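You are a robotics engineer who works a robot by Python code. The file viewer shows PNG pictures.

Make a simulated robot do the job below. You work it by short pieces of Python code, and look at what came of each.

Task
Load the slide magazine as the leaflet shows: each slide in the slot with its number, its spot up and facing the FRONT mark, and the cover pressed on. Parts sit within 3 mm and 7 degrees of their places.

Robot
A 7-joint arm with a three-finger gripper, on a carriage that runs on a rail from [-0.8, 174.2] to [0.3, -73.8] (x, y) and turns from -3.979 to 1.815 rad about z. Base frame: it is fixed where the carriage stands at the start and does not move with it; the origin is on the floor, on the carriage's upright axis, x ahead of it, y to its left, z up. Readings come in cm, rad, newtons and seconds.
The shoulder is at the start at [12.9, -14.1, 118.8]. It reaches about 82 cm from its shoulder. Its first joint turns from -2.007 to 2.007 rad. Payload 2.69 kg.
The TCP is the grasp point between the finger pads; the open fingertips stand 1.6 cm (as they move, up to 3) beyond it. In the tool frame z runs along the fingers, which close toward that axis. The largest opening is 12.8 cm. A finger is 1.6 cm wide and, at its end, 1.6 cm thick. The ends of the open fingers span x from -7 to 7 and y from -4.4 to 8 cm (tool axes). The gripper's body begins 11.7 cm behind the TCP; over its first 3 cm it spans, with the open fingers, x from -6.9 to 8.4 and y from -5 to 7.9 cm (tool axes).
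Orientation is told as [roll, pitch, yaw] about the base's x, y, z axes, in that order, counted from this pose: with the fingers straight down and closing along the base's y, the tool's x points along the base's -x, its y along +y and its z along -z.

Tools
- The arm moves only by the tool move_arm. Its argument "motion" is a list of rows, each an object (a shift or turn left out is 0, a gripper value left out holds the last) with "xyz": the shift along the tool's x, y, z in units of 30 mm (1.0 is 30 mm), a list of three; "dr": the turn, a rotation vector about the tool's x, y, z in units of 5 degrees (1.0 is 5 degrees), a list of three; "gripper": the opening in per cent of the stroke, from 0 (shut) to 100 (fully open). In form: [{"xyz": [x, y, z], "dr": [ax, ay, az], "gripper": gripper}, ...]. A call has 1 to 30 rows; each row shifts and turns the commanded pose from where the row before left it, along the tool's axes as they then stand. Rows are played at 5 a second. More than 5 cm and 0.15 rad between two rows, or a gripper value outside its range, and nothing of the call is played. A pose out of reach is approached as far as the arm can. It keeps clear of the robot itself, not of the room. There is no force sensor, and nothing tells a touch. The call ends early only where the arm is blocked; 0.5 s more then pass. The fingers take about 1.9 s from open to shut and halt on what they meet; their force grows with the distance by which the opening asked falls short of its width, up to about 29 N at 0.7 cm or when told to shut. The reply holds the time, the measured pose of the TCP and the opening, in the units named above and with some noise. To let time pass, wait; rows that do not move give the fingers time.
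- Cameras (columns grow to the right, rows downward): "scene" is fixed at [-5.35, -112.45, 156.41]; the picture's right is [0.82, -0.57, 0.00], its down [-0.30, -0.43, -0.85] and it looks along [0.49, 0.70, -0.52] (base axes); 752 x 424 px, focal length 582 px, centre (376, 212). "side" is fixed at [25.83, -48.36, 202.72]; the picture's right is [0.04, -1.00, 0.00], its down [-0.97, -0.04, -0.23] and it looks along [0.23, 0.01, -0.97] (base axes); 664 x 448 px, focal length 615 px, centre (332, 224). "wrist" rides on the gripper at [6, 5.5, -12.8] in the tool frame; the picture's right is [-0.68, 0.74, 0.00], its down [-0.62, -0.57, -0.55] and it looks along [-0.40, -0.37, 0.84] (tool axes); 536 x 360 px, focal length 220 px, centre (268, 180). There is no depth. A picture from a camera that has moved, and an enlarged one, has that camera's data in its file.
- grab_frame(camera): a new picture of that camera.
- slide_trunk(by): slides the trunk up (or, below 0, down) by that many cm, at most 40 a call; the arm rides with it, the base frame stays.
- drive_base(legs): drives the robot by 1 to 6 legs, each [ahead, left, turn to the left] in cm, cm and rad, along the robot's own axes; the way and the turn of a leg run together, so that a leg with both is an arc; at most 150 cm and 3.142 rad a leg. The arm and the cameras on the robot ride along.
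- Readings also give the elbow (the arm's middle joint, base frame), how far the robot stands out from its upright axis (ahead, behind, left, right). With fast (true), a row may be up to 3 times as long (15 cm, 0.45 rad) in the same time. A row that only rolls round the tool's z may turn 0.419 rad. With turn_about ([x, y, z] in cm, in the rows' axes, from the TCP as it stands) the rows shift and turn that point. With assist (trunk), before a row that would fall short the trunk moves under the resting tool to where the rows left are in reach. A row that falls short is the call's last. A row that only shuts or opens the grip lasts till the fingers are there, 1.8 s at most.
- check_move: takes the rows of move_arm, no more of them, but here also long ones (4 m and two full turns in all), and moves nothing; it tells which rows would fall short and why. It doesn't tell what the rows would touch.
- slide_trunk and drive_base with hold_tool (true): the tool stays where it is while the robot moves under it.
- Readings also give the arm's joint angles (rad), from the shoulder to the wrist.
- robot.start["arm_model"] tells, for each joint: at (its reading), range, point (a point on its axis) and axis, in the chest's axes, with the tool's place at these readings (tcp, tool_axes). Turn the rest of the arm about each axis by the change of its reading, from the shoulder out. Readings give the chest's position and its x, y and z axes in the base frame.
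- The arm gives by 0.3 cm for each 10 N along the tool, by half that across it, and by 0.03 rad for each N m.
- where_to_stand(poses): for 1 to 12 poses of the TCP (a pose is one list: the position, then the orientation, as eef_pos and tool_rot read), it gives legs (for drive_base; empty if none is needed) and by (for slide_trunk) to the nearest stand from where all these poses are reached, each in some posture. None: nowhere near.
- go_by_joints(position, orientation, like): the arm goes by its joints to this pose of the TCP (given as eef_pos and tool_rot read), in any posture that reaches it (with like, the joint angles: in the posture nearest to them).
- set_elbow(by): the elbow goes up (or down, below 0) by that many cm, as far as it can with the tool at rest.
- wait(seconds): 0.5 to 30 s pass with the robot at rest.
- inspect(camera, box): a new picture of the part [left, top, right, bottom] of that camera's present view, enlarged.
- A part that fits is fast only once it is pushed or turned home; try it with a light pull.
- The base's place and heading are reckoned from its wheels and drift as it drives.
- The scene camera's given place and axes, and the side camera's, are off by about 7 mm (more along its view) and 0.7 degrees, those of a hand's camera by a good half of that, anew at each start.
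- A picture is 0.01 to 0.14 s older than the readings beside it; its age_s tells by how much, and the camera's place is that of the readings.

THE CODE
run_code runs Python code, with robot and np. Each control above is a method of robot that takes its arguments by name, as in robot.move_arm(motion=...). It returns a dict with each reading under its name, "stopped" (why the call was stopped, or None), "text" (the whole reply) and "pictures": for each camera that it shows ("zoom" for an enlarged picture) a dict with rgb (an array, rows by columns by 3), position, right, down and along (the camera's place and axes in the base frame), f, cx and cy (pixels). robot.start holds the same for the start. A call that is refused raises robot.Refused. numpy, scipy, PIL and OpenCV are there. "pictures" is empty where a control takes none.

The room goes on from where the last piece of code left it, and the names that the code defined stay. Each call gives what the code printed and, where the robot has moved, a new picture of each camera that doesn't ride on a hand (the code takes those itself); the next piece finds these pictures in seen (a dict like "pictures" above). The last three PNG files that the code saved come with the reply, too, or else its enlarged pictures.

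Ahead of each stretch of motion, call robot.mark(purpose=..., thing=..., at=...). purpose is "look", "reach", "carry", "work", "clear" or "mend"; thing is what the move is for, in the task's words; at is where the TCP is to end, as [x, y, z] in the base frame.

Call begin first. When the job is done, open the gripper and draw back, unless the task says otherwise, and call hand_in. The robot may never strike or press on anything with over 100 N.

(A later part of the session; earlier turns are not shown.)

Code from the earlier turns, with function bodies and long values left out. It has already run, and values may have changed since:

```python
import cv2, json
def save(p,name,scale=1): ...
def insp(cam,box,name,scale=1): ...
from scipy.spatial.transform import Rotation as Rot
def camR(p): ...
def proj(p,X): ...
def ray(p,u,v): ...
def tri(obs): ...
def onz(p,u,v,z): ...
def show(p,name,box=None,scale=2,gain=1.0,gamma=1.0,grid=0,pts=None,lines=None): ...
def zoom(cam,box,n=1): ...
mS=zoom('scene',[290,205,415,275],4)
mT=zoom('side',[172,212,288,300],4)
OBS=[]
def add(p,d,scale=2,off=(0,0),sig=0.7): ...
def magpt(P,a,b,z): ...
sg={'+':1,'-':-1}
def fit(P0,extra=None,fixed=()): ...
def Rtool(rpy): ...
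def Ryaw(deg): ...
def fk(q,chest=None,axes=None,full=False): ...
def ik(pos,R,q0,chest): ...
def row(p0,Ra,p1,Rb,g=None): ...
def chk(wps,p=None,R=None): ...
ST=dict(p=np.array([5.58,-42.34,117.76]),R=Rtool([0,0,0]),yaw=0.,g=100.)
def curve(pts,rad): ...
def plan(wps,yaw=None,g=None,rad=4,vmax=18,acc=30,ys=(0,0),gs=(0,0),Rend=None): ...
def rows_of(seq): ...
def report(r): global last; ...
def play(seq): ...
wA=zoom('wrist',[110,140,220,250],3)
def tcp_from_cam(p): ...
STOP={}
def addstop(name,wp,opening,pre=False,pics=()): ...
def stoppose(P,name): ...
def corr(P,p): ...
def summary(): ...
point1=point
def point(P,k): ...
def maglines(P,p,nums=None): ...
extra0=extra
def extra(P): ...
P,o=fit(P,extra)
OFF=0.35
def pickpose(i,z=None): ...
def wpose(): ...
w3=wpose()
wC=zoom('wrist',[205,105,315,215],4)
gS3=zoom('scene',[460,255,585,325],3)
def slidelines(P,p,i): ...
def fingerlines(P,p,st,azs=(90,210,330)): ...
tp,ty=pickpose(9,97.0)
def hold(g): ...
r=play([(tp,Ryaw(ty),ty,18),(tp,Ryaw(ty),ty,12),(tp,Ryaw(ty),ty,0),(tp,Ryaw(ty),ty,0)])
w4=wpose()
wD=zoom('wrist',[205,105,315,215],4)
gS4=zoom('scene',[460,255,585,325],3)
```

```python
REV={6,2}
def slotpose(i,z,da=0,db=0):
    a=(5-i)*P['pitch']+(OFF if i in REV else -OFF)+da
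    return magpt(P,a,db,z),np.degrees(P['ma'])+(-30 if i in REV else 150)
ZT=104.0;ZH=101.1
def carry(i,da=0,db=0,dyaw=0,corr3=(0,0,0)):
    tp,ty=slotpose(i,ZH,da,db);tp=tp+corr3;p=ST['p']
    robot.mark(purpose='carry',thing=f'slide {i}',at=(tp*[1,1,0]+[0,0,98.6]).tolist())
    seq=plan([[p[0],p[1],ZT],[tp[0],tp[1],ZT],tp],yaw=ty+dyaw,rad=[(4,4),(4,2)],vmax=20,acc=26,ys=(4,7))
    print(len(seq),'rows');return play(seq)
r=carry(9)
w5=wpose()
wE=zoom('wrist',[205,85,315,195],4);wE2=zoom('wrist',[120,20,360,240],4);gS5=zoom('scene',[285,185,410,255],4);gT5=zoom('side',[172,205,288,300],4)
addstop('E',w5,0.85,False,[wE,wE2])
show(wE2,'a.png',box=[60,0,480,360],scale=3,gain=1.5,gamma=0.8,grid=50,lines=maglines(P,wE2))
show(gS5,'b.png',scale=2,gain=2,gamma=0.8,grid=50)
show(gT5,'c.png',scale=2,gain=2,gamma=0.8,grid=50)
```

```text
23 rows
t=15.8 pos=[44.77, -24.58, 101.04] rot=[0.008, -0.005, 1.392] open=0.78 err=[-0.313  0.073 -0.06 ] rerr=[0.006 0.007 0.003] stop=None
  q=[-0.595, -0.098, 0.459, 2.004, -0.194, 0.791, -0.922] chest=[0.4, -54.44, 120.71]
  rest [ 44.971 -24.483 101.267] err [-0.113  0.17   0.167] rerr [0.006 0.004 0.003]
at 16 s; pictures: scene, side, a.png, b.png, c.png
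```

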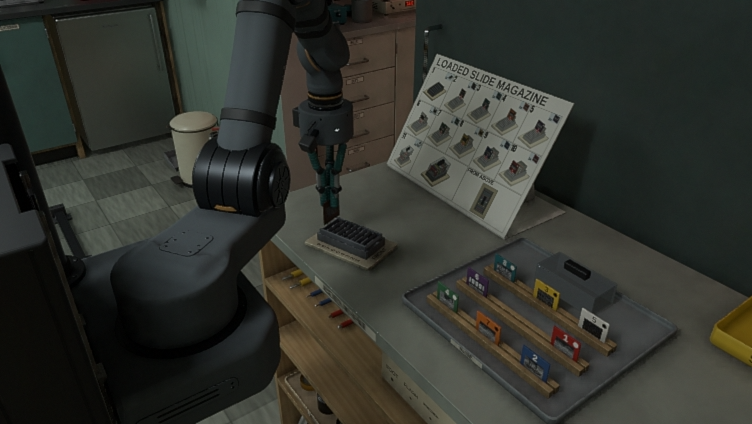

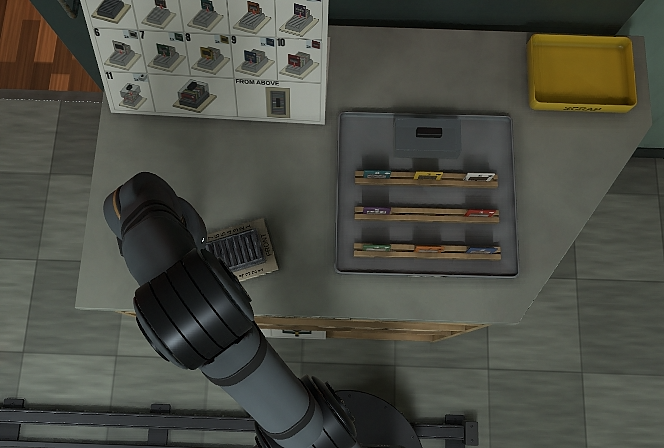

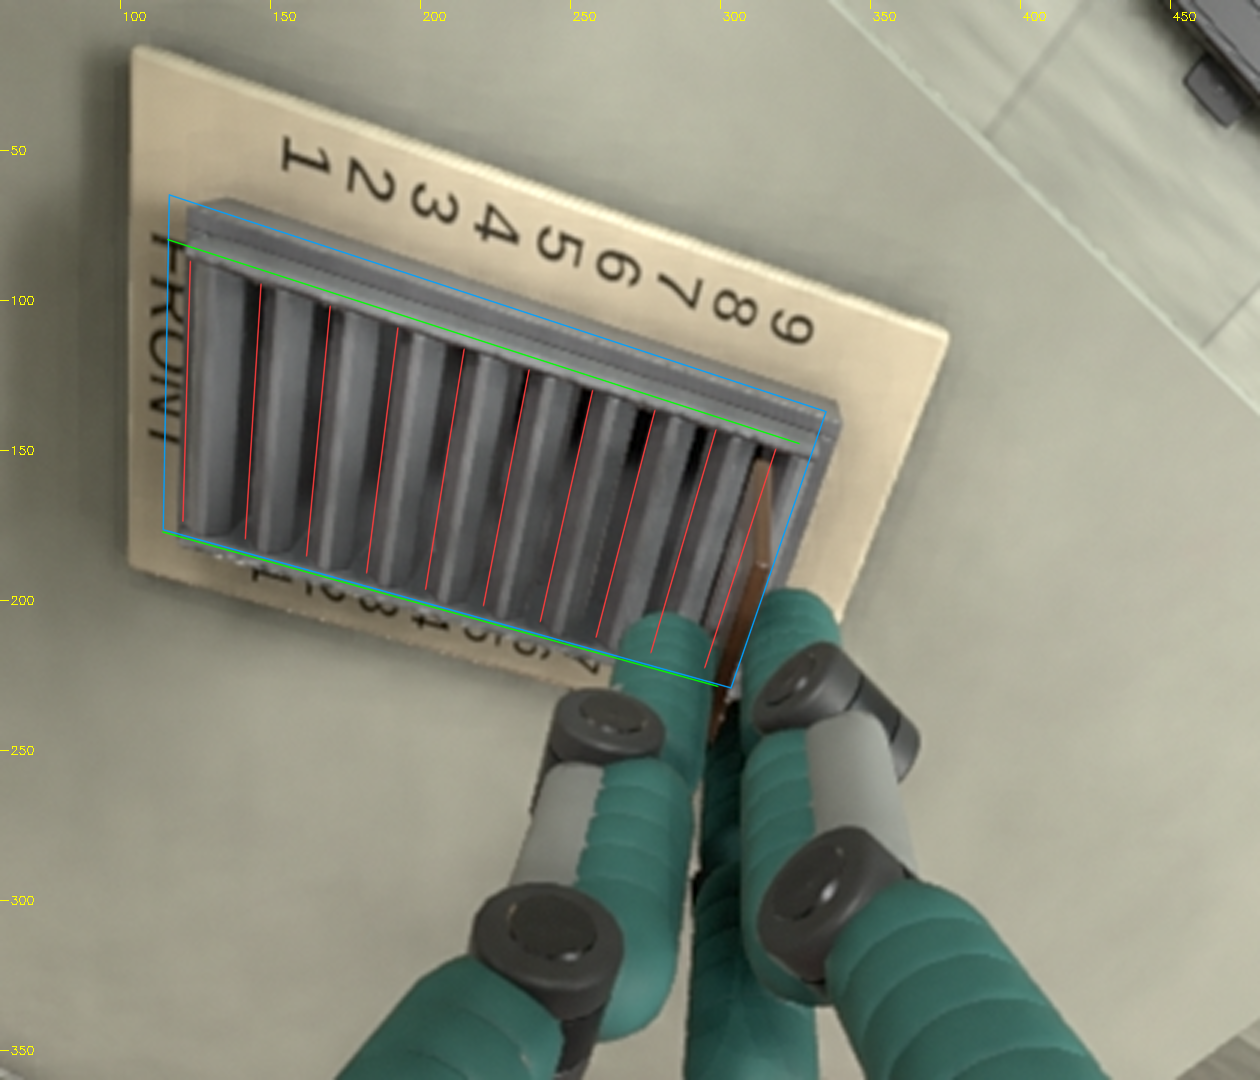

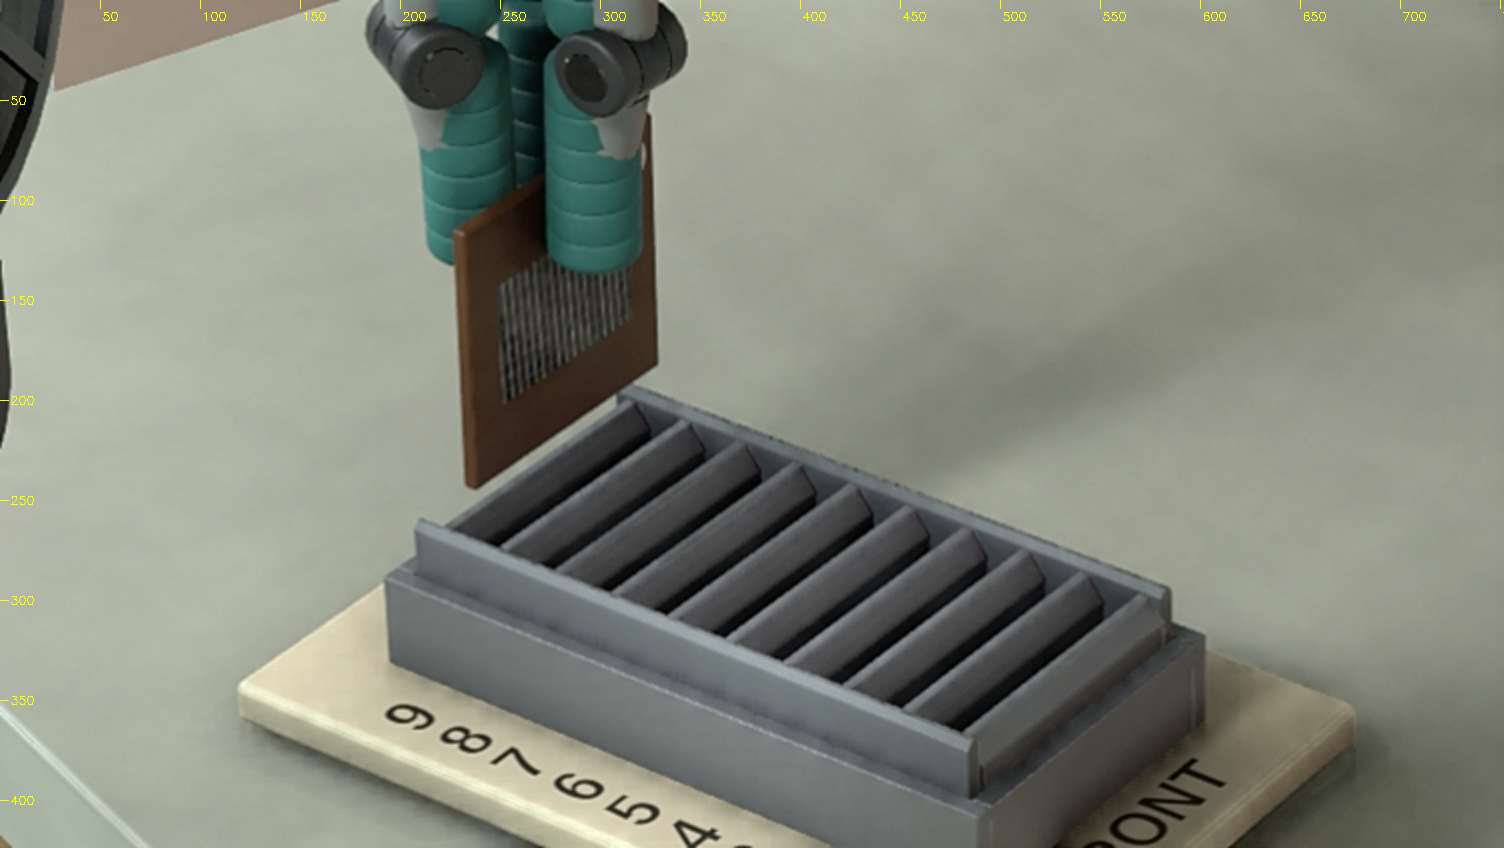

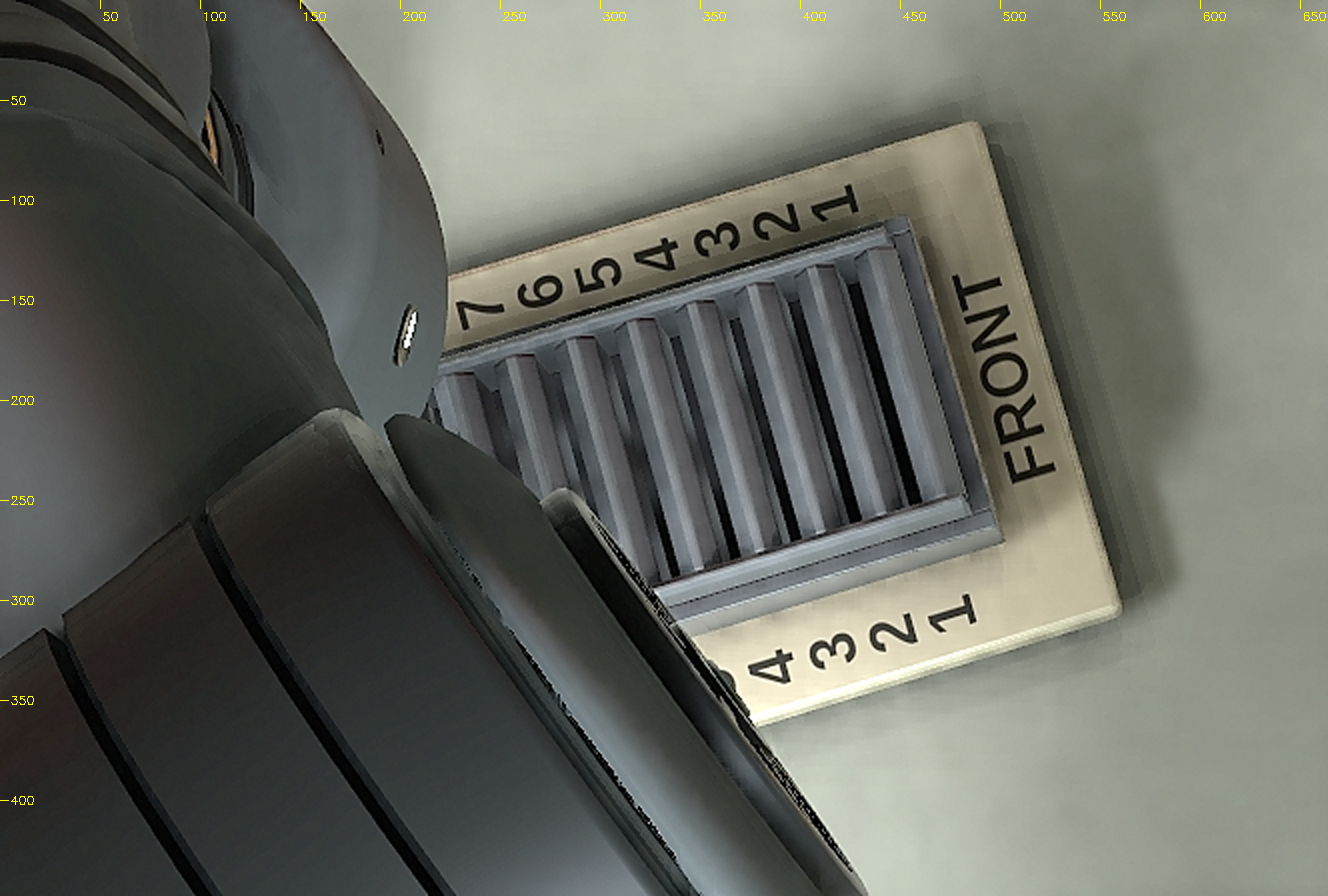

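```python
point2=point
def point(P,k):
    if k[0]=='f':
        _,st,az=k.split('_');p,R=stoppose(P,st);op=STOP[st][3];r=op/2+0.8+P['fr'];a=np.radians(float(az))
        if op<1.5: return p+R@[P['frc']*np.cos(a),P['frc']*np.sin(a),P['fzc']]
    return point2(P,k)
P.update(fzc=2.6,frc=1.25)
def extra(P):
    r=[P['bx']/.3,P['by']/1.5,P['ba']/.008,P['fr']/.05,(P['fz']-2.8)/.15,(P['fzo']-1.4)/.2,P['da']/0.01,(P['fz']-P['fzc']-.27)/.1,(P['frc']-1.25)/.05]
    for n in STOP: r+=[P[f'e{n}{j}']/s for j,s in enumerate([.09]*3+[.002]*3)]
    return r
add(wC,{'9L':(654,251),'9R':(474,792)},3,(80,0),1)
add(gS3,{'f_C_330':(616,711),'f_C_210':(920,689)},2,(0,0),1)
add(gS4,{'f_D_330':(664,657)},2,(0,0),1)
add(wD,{'f_D_330':(448,479),'f_D_90':(702,430)},3,(80,0),1.5)
add(wE2,{'mP+-':(134,48),'mP--':(949,333),'mP++':(129,567),'mL+-':(189,206),'mL--':(842,419),'mB+-':(224,198),'mB--':(835,403)},3,(60,0),0.8)
add(gS5,{'f_E_330':(594,246)},2,(0,0),1)
P,o=fit(P,extra);summary()
print({k:round(float(v),3) for k,v in P.items() if k[0]=='e'})
show(wE,'a.png',box=[80,0,460,360],scale=3,gain=1.5,gamma=0.8,grid=50,lines=maglines(P,wE)+fingerlines(P,wE,'E'))
show(gS5,'b.png',box=[150,0,450,300],scale=4,gain=2.5,gamma=0.8,grid=50,lines=fingerlines(P,gS5,'E'))
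```

```text
rms 0.7063471061667206
{'mx': 46.772, 'my': -29.224, 'ma': -1.229, 'zP': 90.971, 'zL': 92.72, 'zW': 93.767, 'Pa': 7.952, 'Pb': 5.135, 'La': 6.181, 'Lb': 3.225, 'Wa': 5.754, 'Wb': 2.739, 'sa': 0.015, 'zS': 95.503, 'SW': 2.466, 'cx': 70.753, 'cy': -65.426, 'ca': 0.013, 'zCT': 94.683, 'zCB': 90.539, 'Ca': 3.198, 'Cb': 6.16, 's8x': 62.804, 's8y': -56.002, 's3x': 62.962, 's3y': -65.503, 's5x': 63.073, 's5y': -75.038, 's6x': 55.794, 's6y': -56.115, 's9x': 55.931, 's9y': -65.623, 's1x': 56.071, 's1y': -75.132, 's4x': 48.774, 's4y': -56.205, 's7x': 48.907, 's7y': -65.727, 's2x': 49.046, 's2y': -75.236, 'scene0': -0.486, 'scene1': -0.207, 'scene2': -0.683, 'scene3': -0.01, 'scene4': -0.004, 'scene5': -0.005, 'side0': 0.383, 'side1': -0.023, 'side2': -0.262, 'side3': -0.007, 'side4': -0.003, 'side5': 0.001, 'wrist0': 0.415, 'wrist1': 0.101, 'wrist2': -0.551, 'wrist3': -0.0, 'wrist4': -0.001, 'wrist5': 0.003, 'bx': 0.092, 'by': 0.205, 'ba': 0.002, 'fr': 0.031, 'fz': 2.883, 'fzo': 1.4, 'pitch': 1.2, 'Db': 2.468, 'zD': 93.622, 'da': 0.033, 'fzc': 2.676, 'frc': 1.221}
  big side d0+ [-2.682  0.567]
sd {'s9x': np.float64(0.06), 's9y': np.float64(0.059), 'zS': np.float64(0.173), 'mx': np.float64(0.074), 'my': np.float64(0.094), 'zP': np.float64(0.178), 'ma': np.float64(0.002), 'sa': np.float64(0.003), 'fz': np.float64(0.165), 'SW': np.float64(0.008)}
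{'eA0': 0.008, 'eA1': 0.001, 'eA2': 0.026, 'eA3': 0.0, 'eA4': -0.0, 'eA5': 0.0, 'eB0': 0.048, 'eB1': -0.003, 'eB2': 0.042, 'eB3': 0.0, 'eB4': 0.0, 'eB5': 0.0, 'eC0': -0.003, 'eC1': -0.009, 'eC2': -0.036, 'eC3': 0.0, 'eC4': -0.0, 'eC5': -0.0, 'eD0': -0.033, 'eD1': 0.074, 'eD2': 0.013, 'eD3': 0.0, 'eD4': 0.0, 'eD5': -0.0, 'eE0': -0.006, 'eE1': -0.048, 'eE2': -0.065, 'eE3': -0.001, 'eE4': -0.0, 'eE5': 0.0}
at 16 s; pictures: a.png, b.png
```

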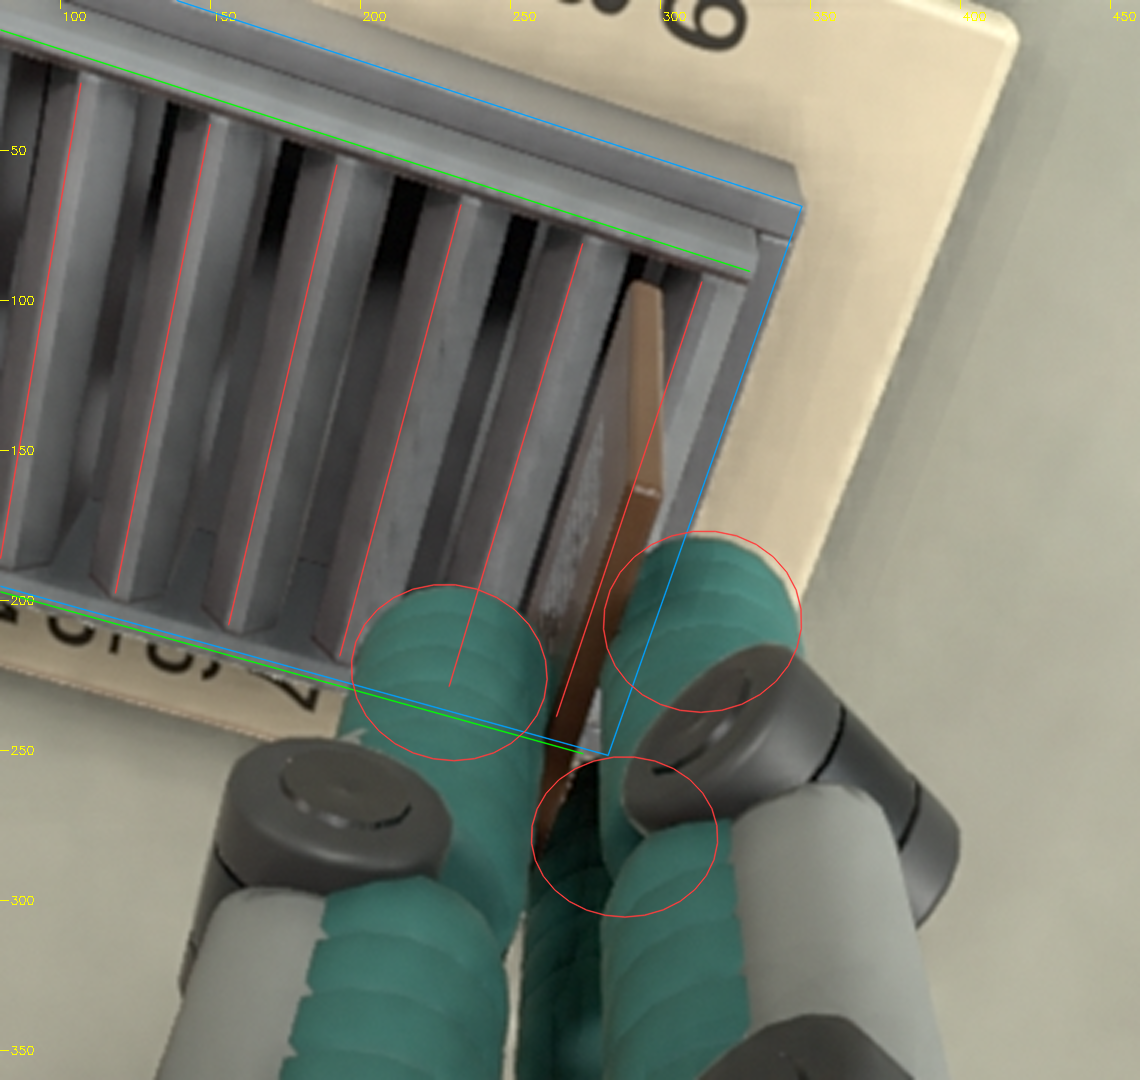

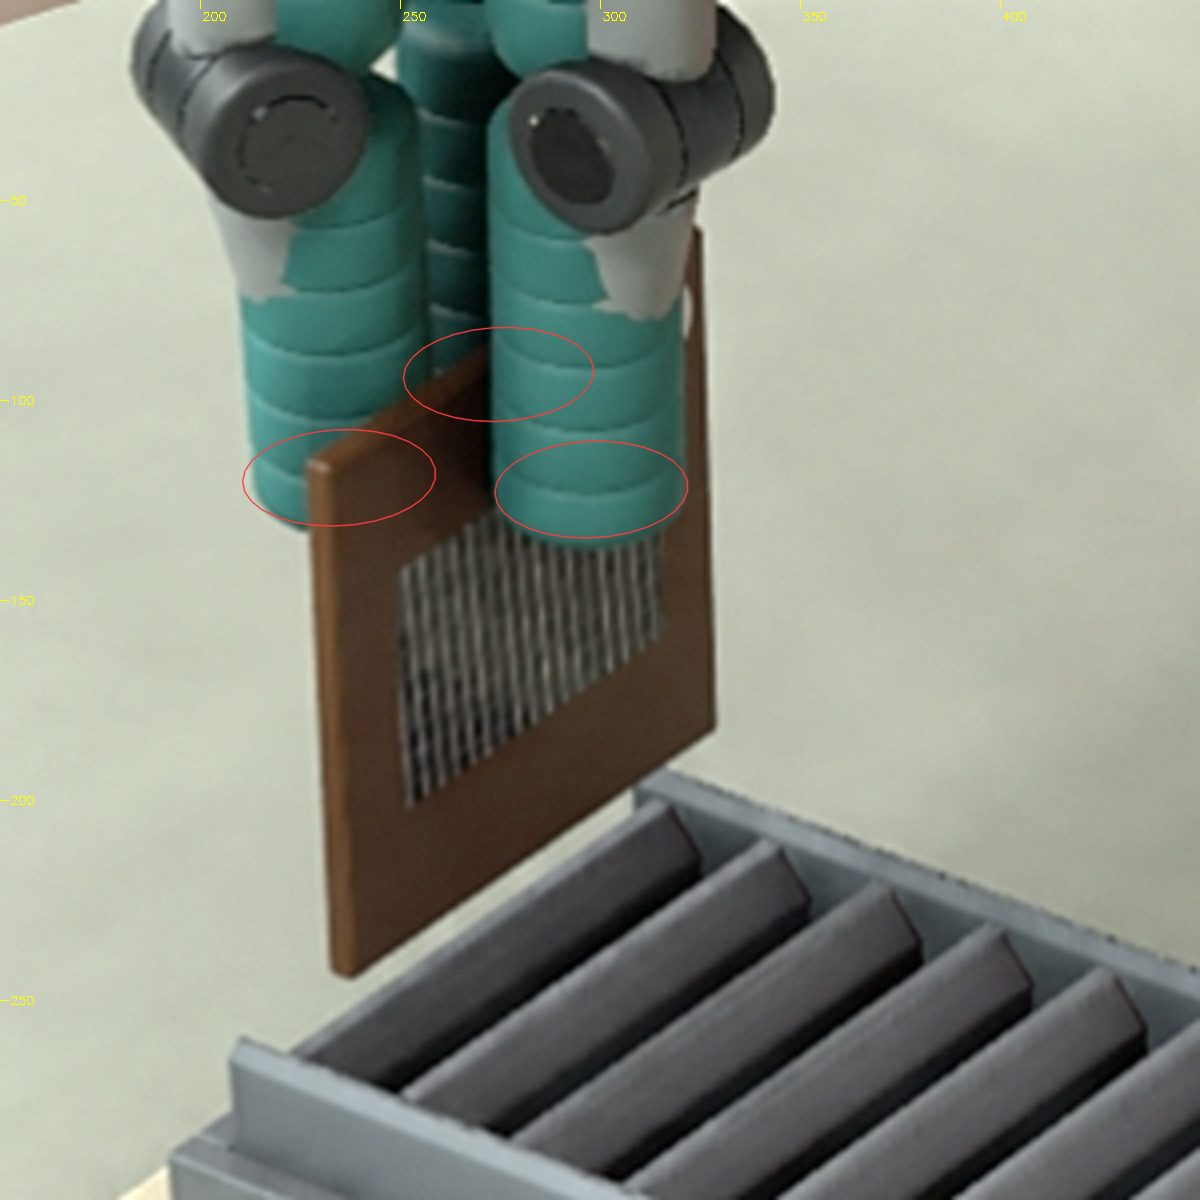

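```python
def tomag(X):
    d=np.array(X)[:2]-[P['mx'],P['my']];c,s=np.cos(P['ma']),np.sin(P['ma']);return np.array([d[0]*c+d[1]*s,-d[0]*s+d[1]*c,X[2]])
add(wE,{'d2+':(348,662),'d3+':(237,632),'d4+':(122,599)},3,(80,0),1)
add(wE,{'mL--':(803,206),'mB--':(794,163)},3,(80,0),1)
OBS[:]=[(p,k,u,v,2.5) if (p is mT and k[0]=='d') else (p,k,u,v,s) for p,k,u,v,s in OBS]
P,o=fit(P,extra);print({k:round(float(P[k]),3) for k in ['pitch','Db','zD','da','zS','sa','mx','my','ma','fz','fzc']})
cw,cs=corr(P,wE),corr(P,gS5)
for j,(u,v) in enumerate([(712,277),(592,237),(471,198),(347,158),(219,118),(90,76)]): print(j,tomag(onz(cw,u/3+80,v/3,P['zD'])),(j-4.5)*P['pitch'])
tpE,tRE=stoppose(P,'E')
for nm,a,b in [('bottom near',(645,284),(342,973)),('top near',(647,491),(319,463))]:
    X,e=tri([(cw,a[0]/3+80,a[1]/3),(cs,b[0]/4+150,b[1]/4)]);print(nm,tomag(X),e,'tool',Rot.from_rotvec([0,0,np.radians(30)]).apply(tRE.T@(X-tpE)))
    if nm[0]=='b': zb=X[2]
print('bottom far',tomag(onz(cs,710/4+150,725/4,zb)),'tcp',tomag(tpE),'cmd',tomag(ST['p']))
```

```text
{'pitch': 1.205, 'Db': 2.496, 'zD': 93.595, 'da': -0.002, 'zS': 95.502, 'sa': 0.015, 'mx': 46.768, 'my': -29.2, 'ma': -1.229, 'fz': 2.887, 'fzc': 2.66}
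0 [-5.422 -2.542 93.595] -5.423229662612372
1 [-4.21  -2.557 93.595] -4.2180675153651785
2 [-3.016 -2.559 93.595] -3.0129053681179845
3 [-1.817 -2.562 93.595] -1.8077432208707909
4 [-0.608 -2.553 93.595] -0.6025810736235969
5 [ 0.59  -2.559 93.595] 0.6025810736235969
bottom near [-4.713 -2.6   94.729] [np.float64(0.004445654415099671), np.float64(0.004445654415090748)] tool [0.321 2.454 6.458]
top near [-4.697 -2.556 99.633] [np.float64(0.01096441461057431), np.float64(0.010964414610604323)] tool [0.305 2.416 1.555]
bottom far [-4.665  2.317 94.729] tcp [ -4.999  -0.138 101.186] cmd [ -4.848  -0.064 101.1  ]
at 16 s; pictures: none, as the robot has not moved
```

```python
def mvec(da,db): 
    c,s=np.cos(P['ma']),np.sin(P['ma']);return np.array([da*c-db*s,da*s+db*c,0])
def insert(da,db,z,dyaw=0):
    p=ST['p']+mvec(da,db);y=ST['yaw']+dyaw;R=Ryaw(y);z0=p[2];seq=[]
    n=max(4,int(np.ceil((z0-z)/0.55))+1)
    for k in range(1,n+1):
        u=k/n;u=u*u*(3-2*u);seq.append((np.array([p[0],p[1],z0+(z-z0)*u]),R,y,ST['g']))
    return seq
robot.mark(purpose='carry',thing='slide 9',at=[float(ST['p'][0]),float(ST['p'][1]),99.2])
r=play(insert(-0.13,0.13,99.15,-0.1))
w6=wpose();wG=zoom('wrist',[205,85,315,195],4);gS6=zoom('scene',[285,185,410,255],4)
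show(wG,'a.png',box=[80,0,460,360],scale=3,gain=1.5,gamma=0.8,grid=50)
show(gS6,'b.png',box=[150,30,450,330],scale=4,gain=2.5,gamma=0.8,grid=50,lines=maglines(P,gS6))
```

```text
t=17.4 pos=[45.01, -24.39, 99.28] rot=[0.002, 0.001, 1.392] open=0.74 err=[-0.152  0.097  0.13 ] rerr=[-0.001  0.002  0.005] stop=None
  q=[-0.6, -0.096, 0.506, 2.018, -0.183, 0.717, -0.888] chest=[0.39, -54.46, 120.71]
  rest [ 45.091 -24.412  99.273] err [-0.072  0.075  0.123] rerr [ 0.001 -0.001  0.006]
at 17 s; pictures: scene, side, a.png, b.png
```

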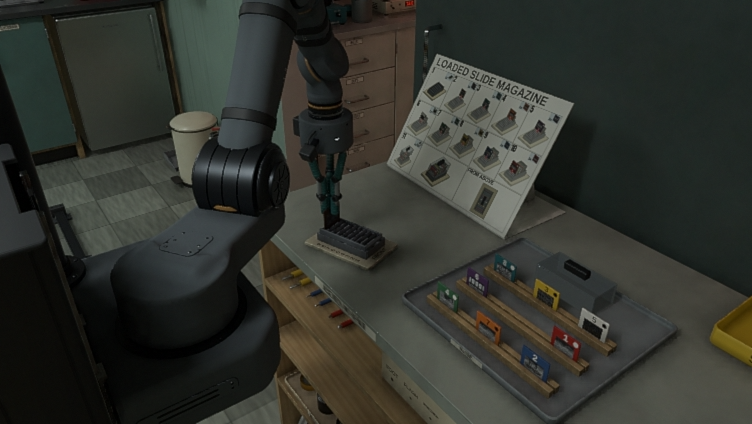

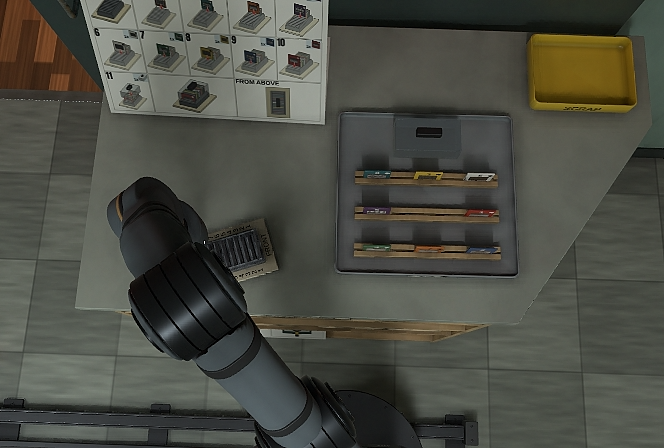

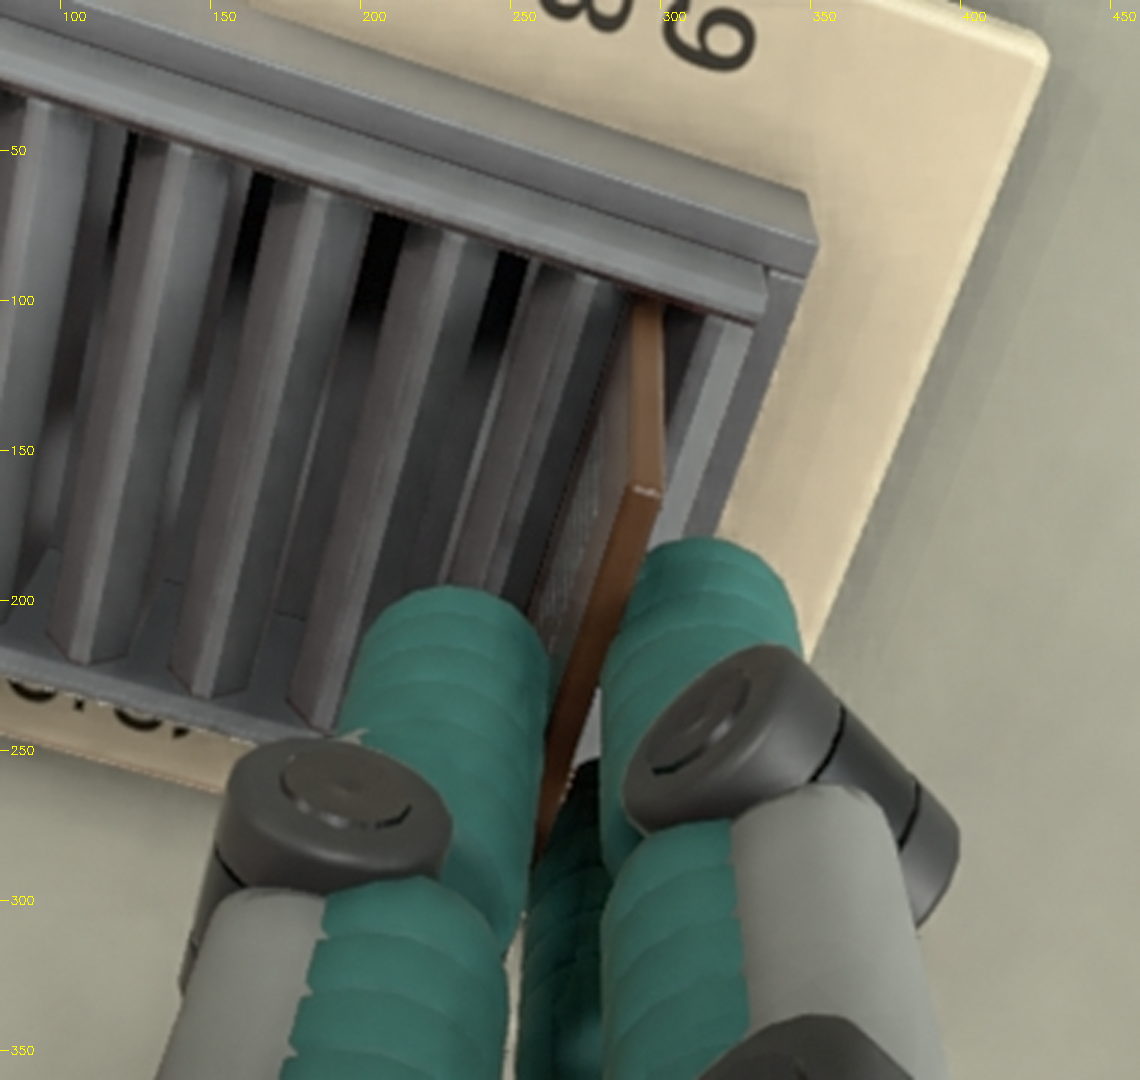

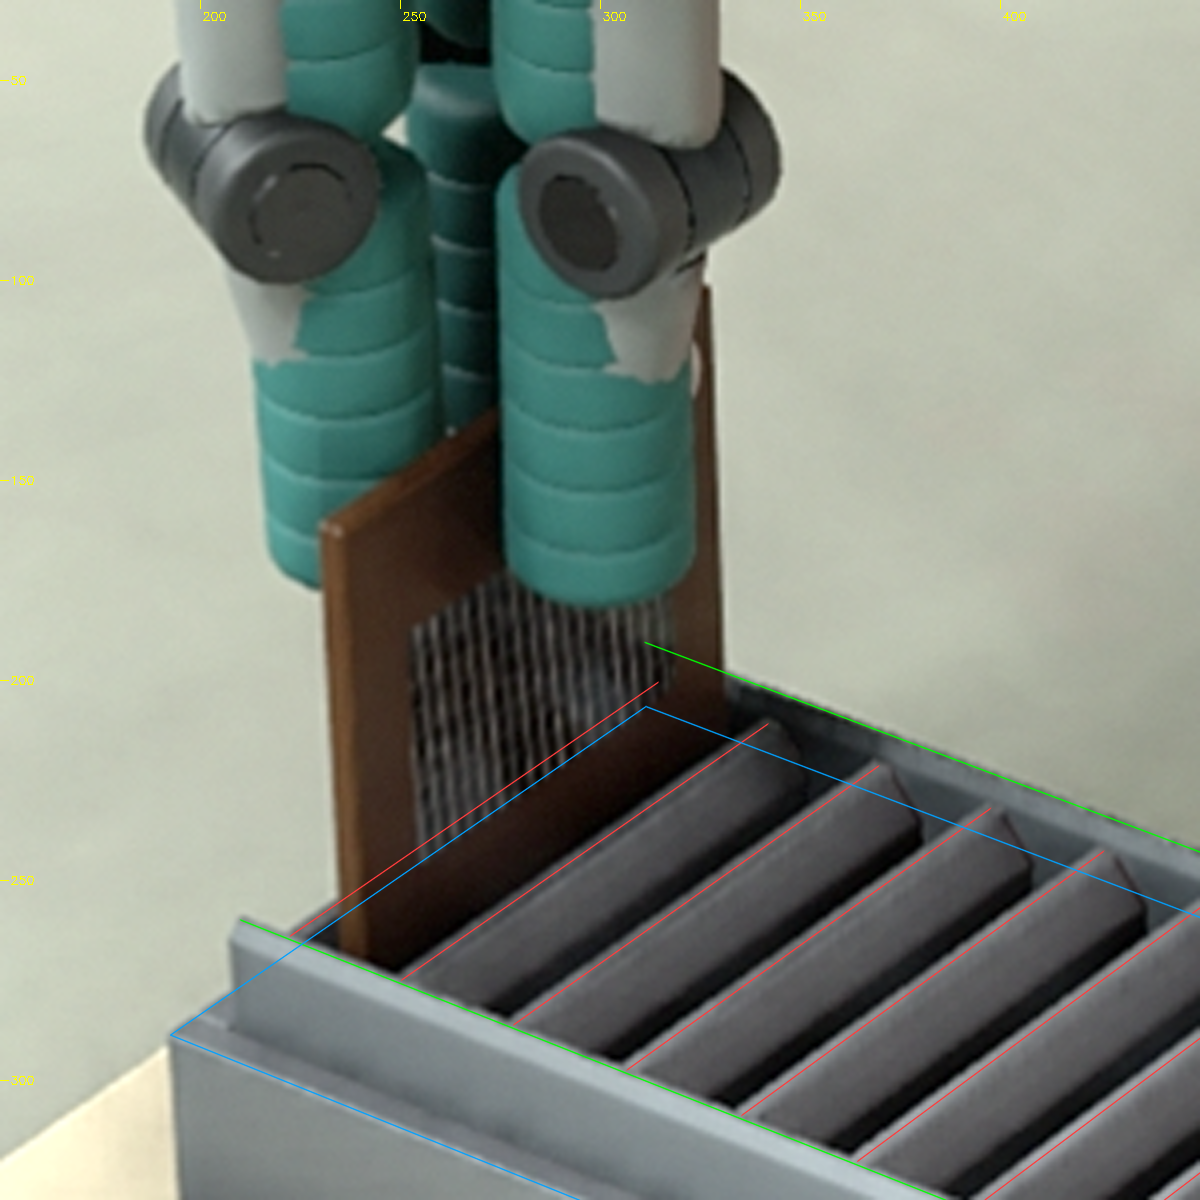

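```python
robot.mark(purpose='clear',thing='slide 9',at=ST['p'].tolist())
r=play([hold(13),hold(13)])
w7=wpose();wH=zoom('wrist',[205,85,315,195],4);gS7=zoom('scene',[285,185,410,255],4)
addstop('G',w7,r['opening'],False,[wG,wH])
show(wH,'a.png',box=[80,0,460,360],scale=3,gain=1.5,gamma=0.8,grid=50)
show(gS7,'b.png',box=[150,30,450,330],scale=4,gain=2.5,gamma=0.8,grid=50)
```

```text
t=18.1 pos=[45.04, -24.39, 99.3] rot=[0.0, 0.001, 1.392] open=1.63 err=[-0.122  0.097  0.15 ] rerr=[-0.001  0.     0.005] stop=None
  q=[-0.6, -0.096, 0.508, 2.016, -0.185, 0.719, -0.887] chest=[0.4, -54.46, 120.71]
  rest [ 45.127 -24.41   99.289] err [-0.035  0.077  0.139] rerr [ 0.    -0.001  0.006]
at 18 s; pictures: scene, side, a.png, b.png
```

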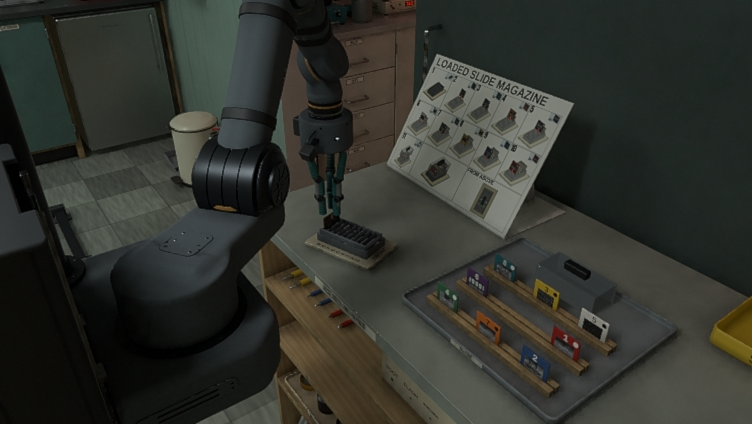

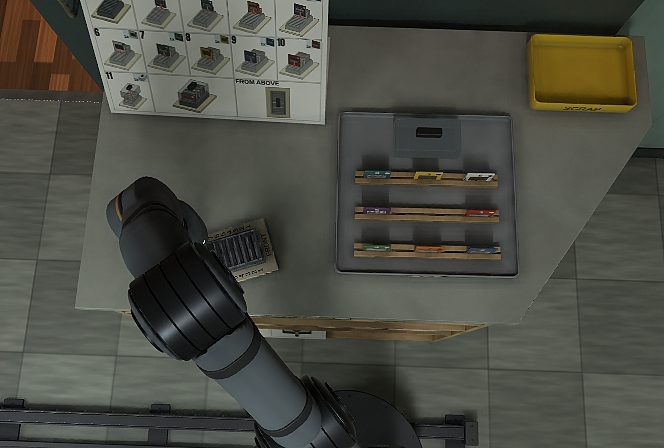

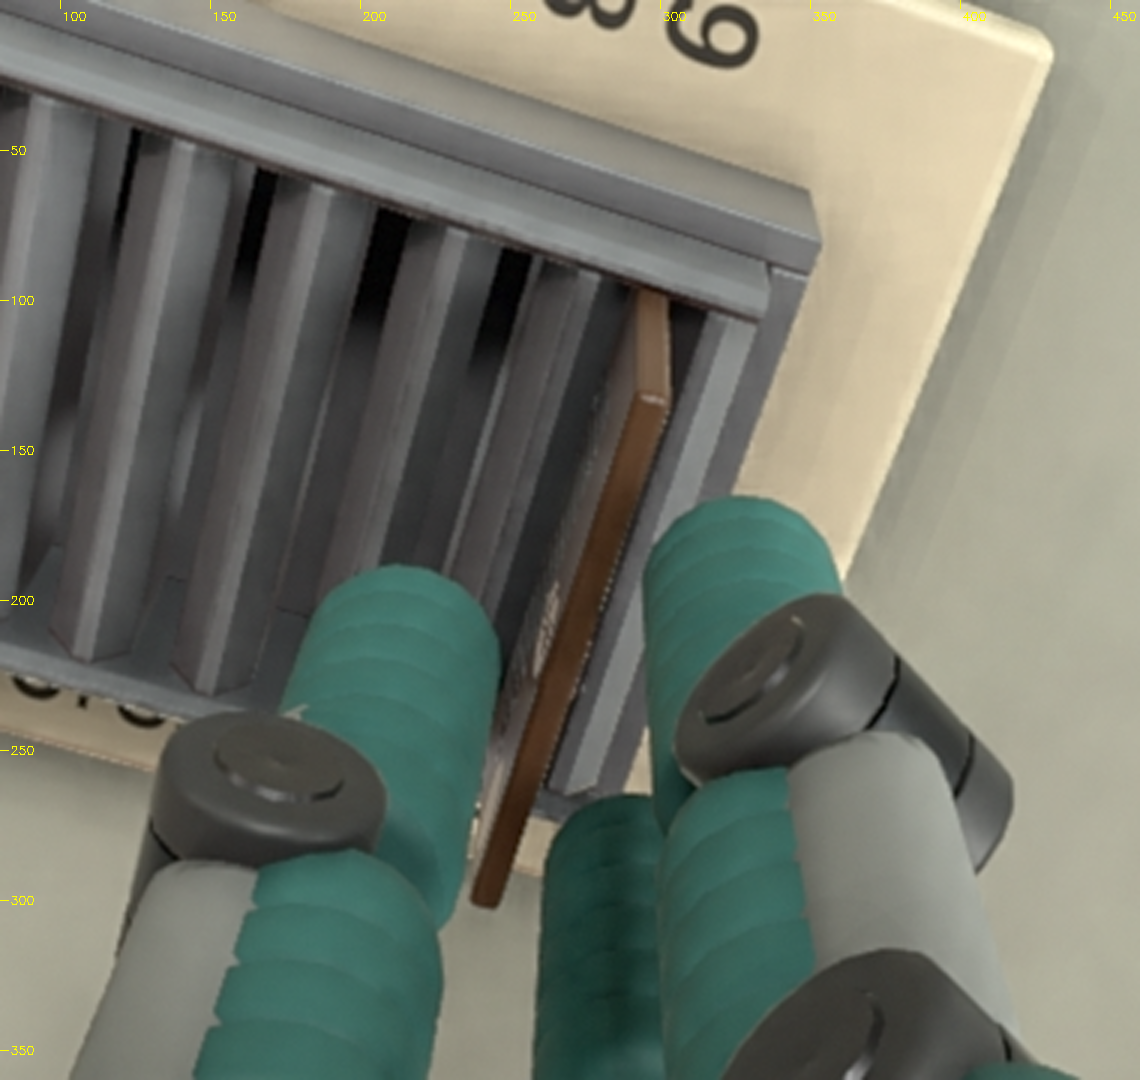

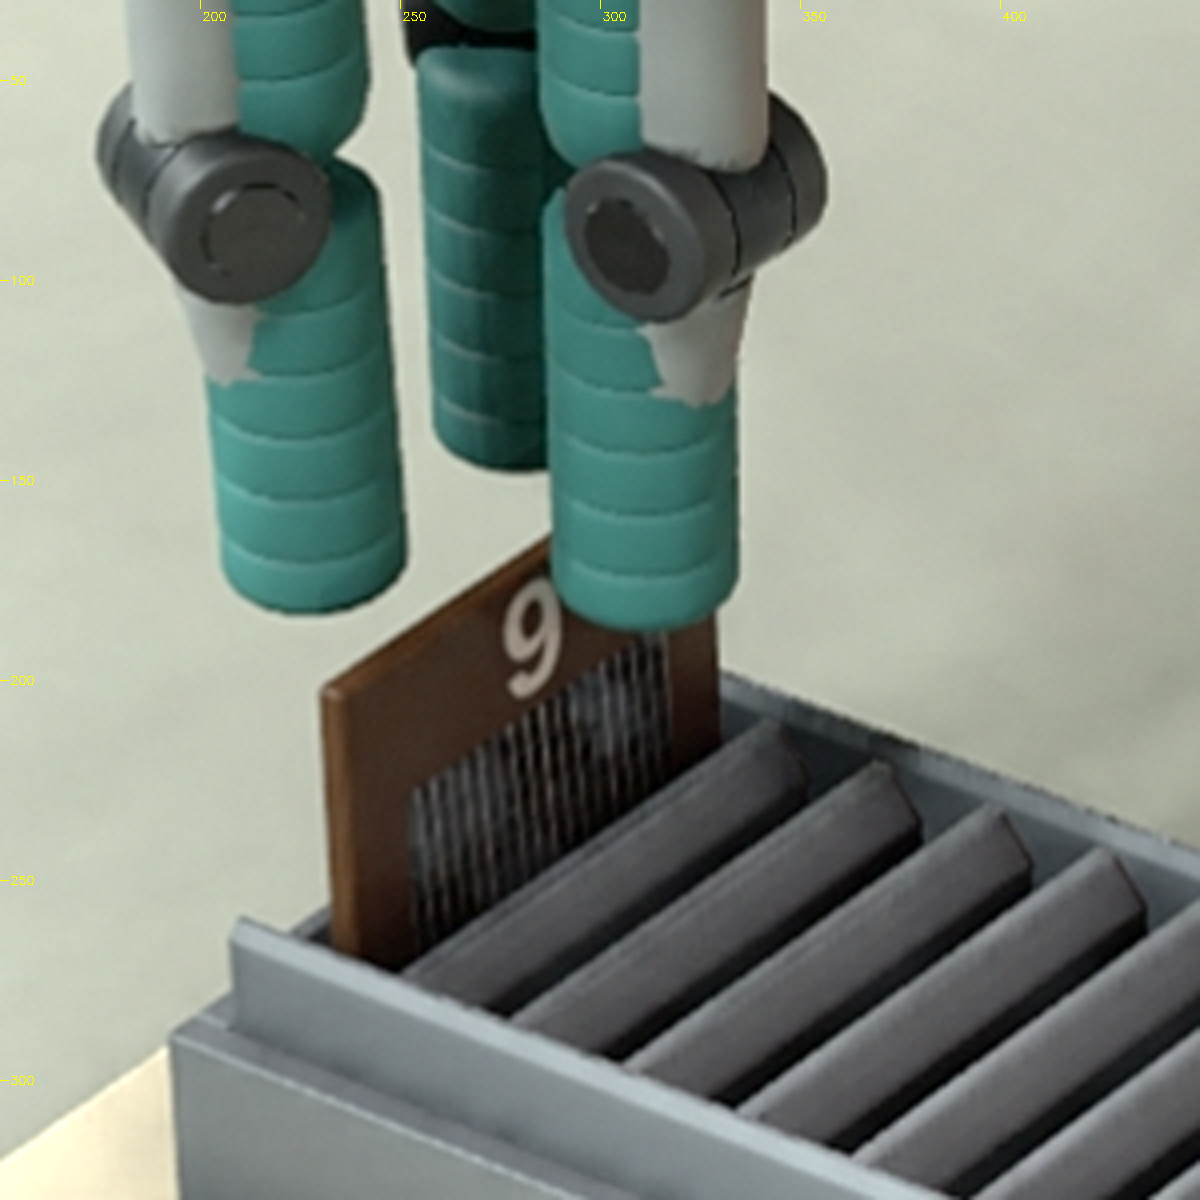

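```python
cw,cs=corr(P,wH),corr(P,gS7)
X,e=tri([(cw,653/3+80,399/3),(cs,331/4+150,691/4+30)]);print('seated top near',tomag(X),e)
print('far',tomag(onz(cw,485/3+80,906/3,X[2])))
ZTOP=X[2]
def fetch(i,dz=0,dxy=(0,0)):
    tp,ty=pickpose(i,96.93+dz);tp=tp+[dxy[0]-0.03,dxy[1],0];p=ST['p']
    robot.mark(purpose='reach',thing=f'slide {i}',at=tp.tolist())
    seq=plan([[p[0],p[1],102.6],[tp[0],tp[1],102.6],tp],yaw=ty,g=25,rad=[(2.6,5),(5,2.6)],vmax=22,acc=28,ys=(1.5,8),gs=(1.5,15))
    print(len(seq),'rows');return play(seq)
def toolpts(p,pts):
    # points given as (toward single finger, along width, along z) in the tool frame -> wrist pixels
    q=corr(P,{k:v for k,v in p.items() if k!='stop'});tp,tR=tcp_from_cam(p)
    return proj(q,[tp+tR@Rot.from_rotvec([0,0,np.radians(-30)]).apply(x) for x in pts])
def pickview(i):
    wpose();w=zoom('wrist',[205,105,315,215],3)
    u=toolpts(w,[(0.32,2.46,1.52),(0.32,-2.46,1.52)])
    show(w,'a.png',box=[120,0,420,320],scale=2.5,gain=1.5,gamma=0.8,grid=50,lines=[(u[0],u[1],(0,255,0))]);return w
def unproj_tool(p,u,v,zt):
    q=corr(P,{k:v_ for k,v_ in p.items() if k!='stop'});tp,tR=tcp_from_cam(p);o,d=ray(q,u,v)
    o=tR.T@(o-tp);d=tR.T@d;X=o+d*(zt-o[2])/d[2];return Rot.from_rotvec([0,0,np.radians(30)]).apply(X)
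r=fetch(8);wp=pickview(8)
```

```text
seated top near [-4.756 -2.551 96.281] [np.float64(0.010711092107822314), np.float64(0.010711092107820754)]
far [-4.755  2.355 96.281]
22 rows
t=22.9 pos=[62.93, -55.91, 96.9] rot=[0.0, 0.002, -0.508] open=3.18 err=[-0.201  0.082 -0.03 ] rerr=[0.001 0.002 0.001] stop=None
  q=[-0.269, 0.396, 0.789, 1.557, -0.244, 0.929, 0.129] chest=[0.4, -54.46, 120.74]
  rest [ 63.01  -55.965  96.87 ] err [-0.121  0.027 -0.06 ] rerr [0.002 0.002 0.002]
at 23 s; pictures: scene, side, a.png
```

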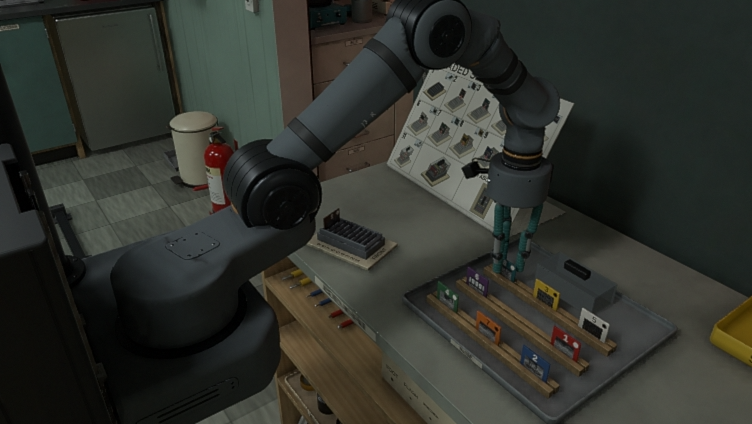

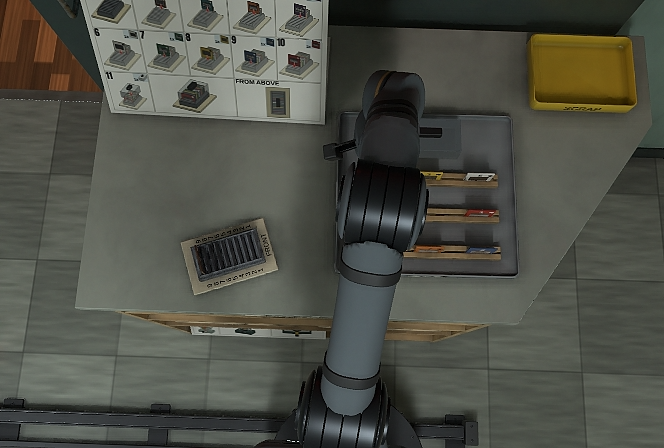

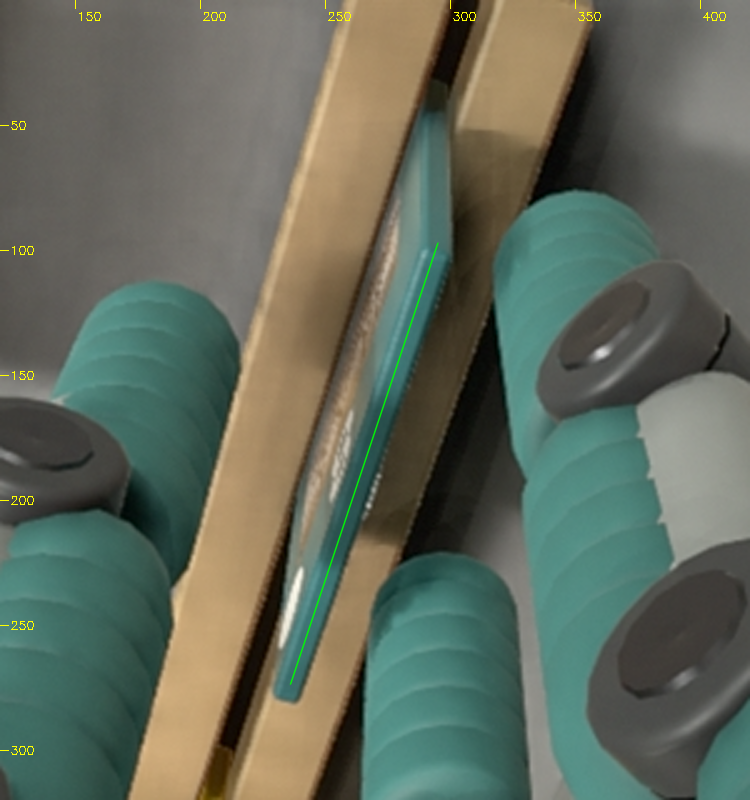

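```python
def grip(dx=0,dy=0,dz=0):
    p=ST['p']+[dx,dy,dz];R,y=ST['R'],ST['yaw']
    r=play([(p,R,y,17),(p,R,y,0),(p,R,y,0)]);return r
def rect(q,rgb,z,ar,br,res=0.02):
    A,B=np.meshgrid(np.arange(*ar,res),np.arange(*br,res));c,s=np.cos(P['ma']),np.sin(P['ma'])
    X=np.stack([P['mx']+A*c-B*s,P['my']+A*s+B*c,np.full_like(A,z)],-1).reshape(-1,3)
    u=proj(q,X).reshape(A.shape+(2,)).astype(np.float32)-0.5
    g=np.log(rgb.astype(np.float32).mean(2)+8);im=cv2.remap(g,u[...,0],u[...,1],cv2.INTER_LINEAR,borderMode=cv2.BORDER_REPLICATE)
    return cv2.GaussianBlur(im,(0,0),1.5)-cv2.GaussianBlur(im,(0,0),12)
def regmag(w,side,a0):
    """shift (da,db) by which the magazine appears displaced in wrist picture w"""
    q=corr(P,{k:v for k,v in w.items() if k!='stop'});m=0.6
    ar=(max(a0-2.5,-5.6),min(a0+2.5,5.6));br=(3.6,4.85) if side>0 else (-4.85,-3.6)
    T=rect(corr(P,mT),mT['rgb'],P['zP'],ar,br);I=rect(q,w['rgb'],P['zP'],(ar[0]-m,ar[1]+m),(br[0]-m,br[1]+m))
    C=cv2.matchTemplate(I,T,cv2.TM_CCOEFF_NORMED);_,mx,_,loc=cv2.minMaxLoc(C)
    return np.array(loc)*0.02-m,mx,q
for w_,a0 in [(wE2,-4.8),(wE2,0),(wE2,4.8)]: print(regmag(w_,-1,a0)[:2])
def hoverview(i):
    global wv,wq,sv
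    wpose();a0=(5-i)*P['pitch'];ww=zoom('wrist',[170,40,350,200],3)
    d,sc,_=regmag(ww,1 if i in REV else -1,a0)
    wv=zoom('wrist',[205,85,315,195],3);tp,tR=tcp_from_cam(wv)
    wq=corr(P,wv);wq['position']=wq['position']-mvec(*d);tp=tp-mvec(*d)
    B=tomag(tp+tR@Rot.from_rotvec([0,0,np.radians(-30)]).apply((0.32,0,6.45)))
    print('reg',d,round(sc,2),'TCP',tomag(tp),'nominal slide bottom rel. slot',B-[a0,0,0])
    L=[]
    for j in range(10):
        a=(j-4.5)*P['pitch'];L.append((*proj(wq,[magpt(P,a,-2.5,P['zD']),magpt(P,a,2.5,P['zD'])]),(255,60,60)))
    u=toolpts(wv,[(0.32,2.46,1.52),(0.32,2.46,6.45)])
    show(wv,'a.png',box=[140,20,400,300],scale=3,gain=1.5,gamma=0.8,grid=50,lines=L,pts=u)
    c=proj(robot.start['pictures']['scene'],magpt(P,a0,0,96.5))[0]
    sv=zoom('scene',[int(c[0])-62,int(c[1])-35,int(c[0])+63,int(c[1])+35],3);q=corr(P,sv)
    zb=B[2];L=[(*proj(q,[magpt(P,a0,s*2.46,zb),magpt(P,a0,s*2.46,zb-1.2)]),(0,255,0)) for s in(-1,1)]
    show(sv,'b.png',box=[240,40,520,380],scale=2.5,gain=2.4,gamma=0.8,grid=50,lines=L)
    return B-[a0,0,0]
r=grip(0.03,0,0.12)
r=carry(8,da=0.18,db=0.06,dyaw=-0.25)
B=hoverview(8)
```

```text
(array([-0.04,  0.08]), 0.9603410363197327)
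(array([-0.02,  0.06]), 0.9530787467956543)
(array([0.  , 0.06]), 0.9533060193061829)
t=24.2 pos=[63.02, -55.92, 96.98] rot=[0.001, 0.002, -0.508] open=0.77 err=[-0.141  0.072 -0.07 ] rerr=[0.002 0.001 0.001] stop=None
  q=[-0.269, 0.396, 0.784, 1.557, -0.246, 0.935, 0.127] chest=[0.4, -54.46, 120.74]
22 rows
t=29.1 pos=[45.45, -25.53, 101.08] rot=[0.004, -0.004, 1.381] open=0.72 err=[-0.107  0.083 -0.02 ] rerr=[ 0.005  0.003 -0.003] stop=None
  q=[-0.559, -0.122, 0.45, 2.016, -0.194, 0.782, -0.92] chest=[0.4, -54.45, 120.74]
  rest [ 45.445 -25.5   101.241] err [-0.111  0.114  0.141] rerr [ 0.007  0.002 -0.003]
reg [0. 0.] 0.97 TCP [ -3.93   -0.007 101.241] nominal slide bottom rel. slot [-0.044 -0.007 94.789]
at 29 s; pictures: scene, side, a.png, b.png
```

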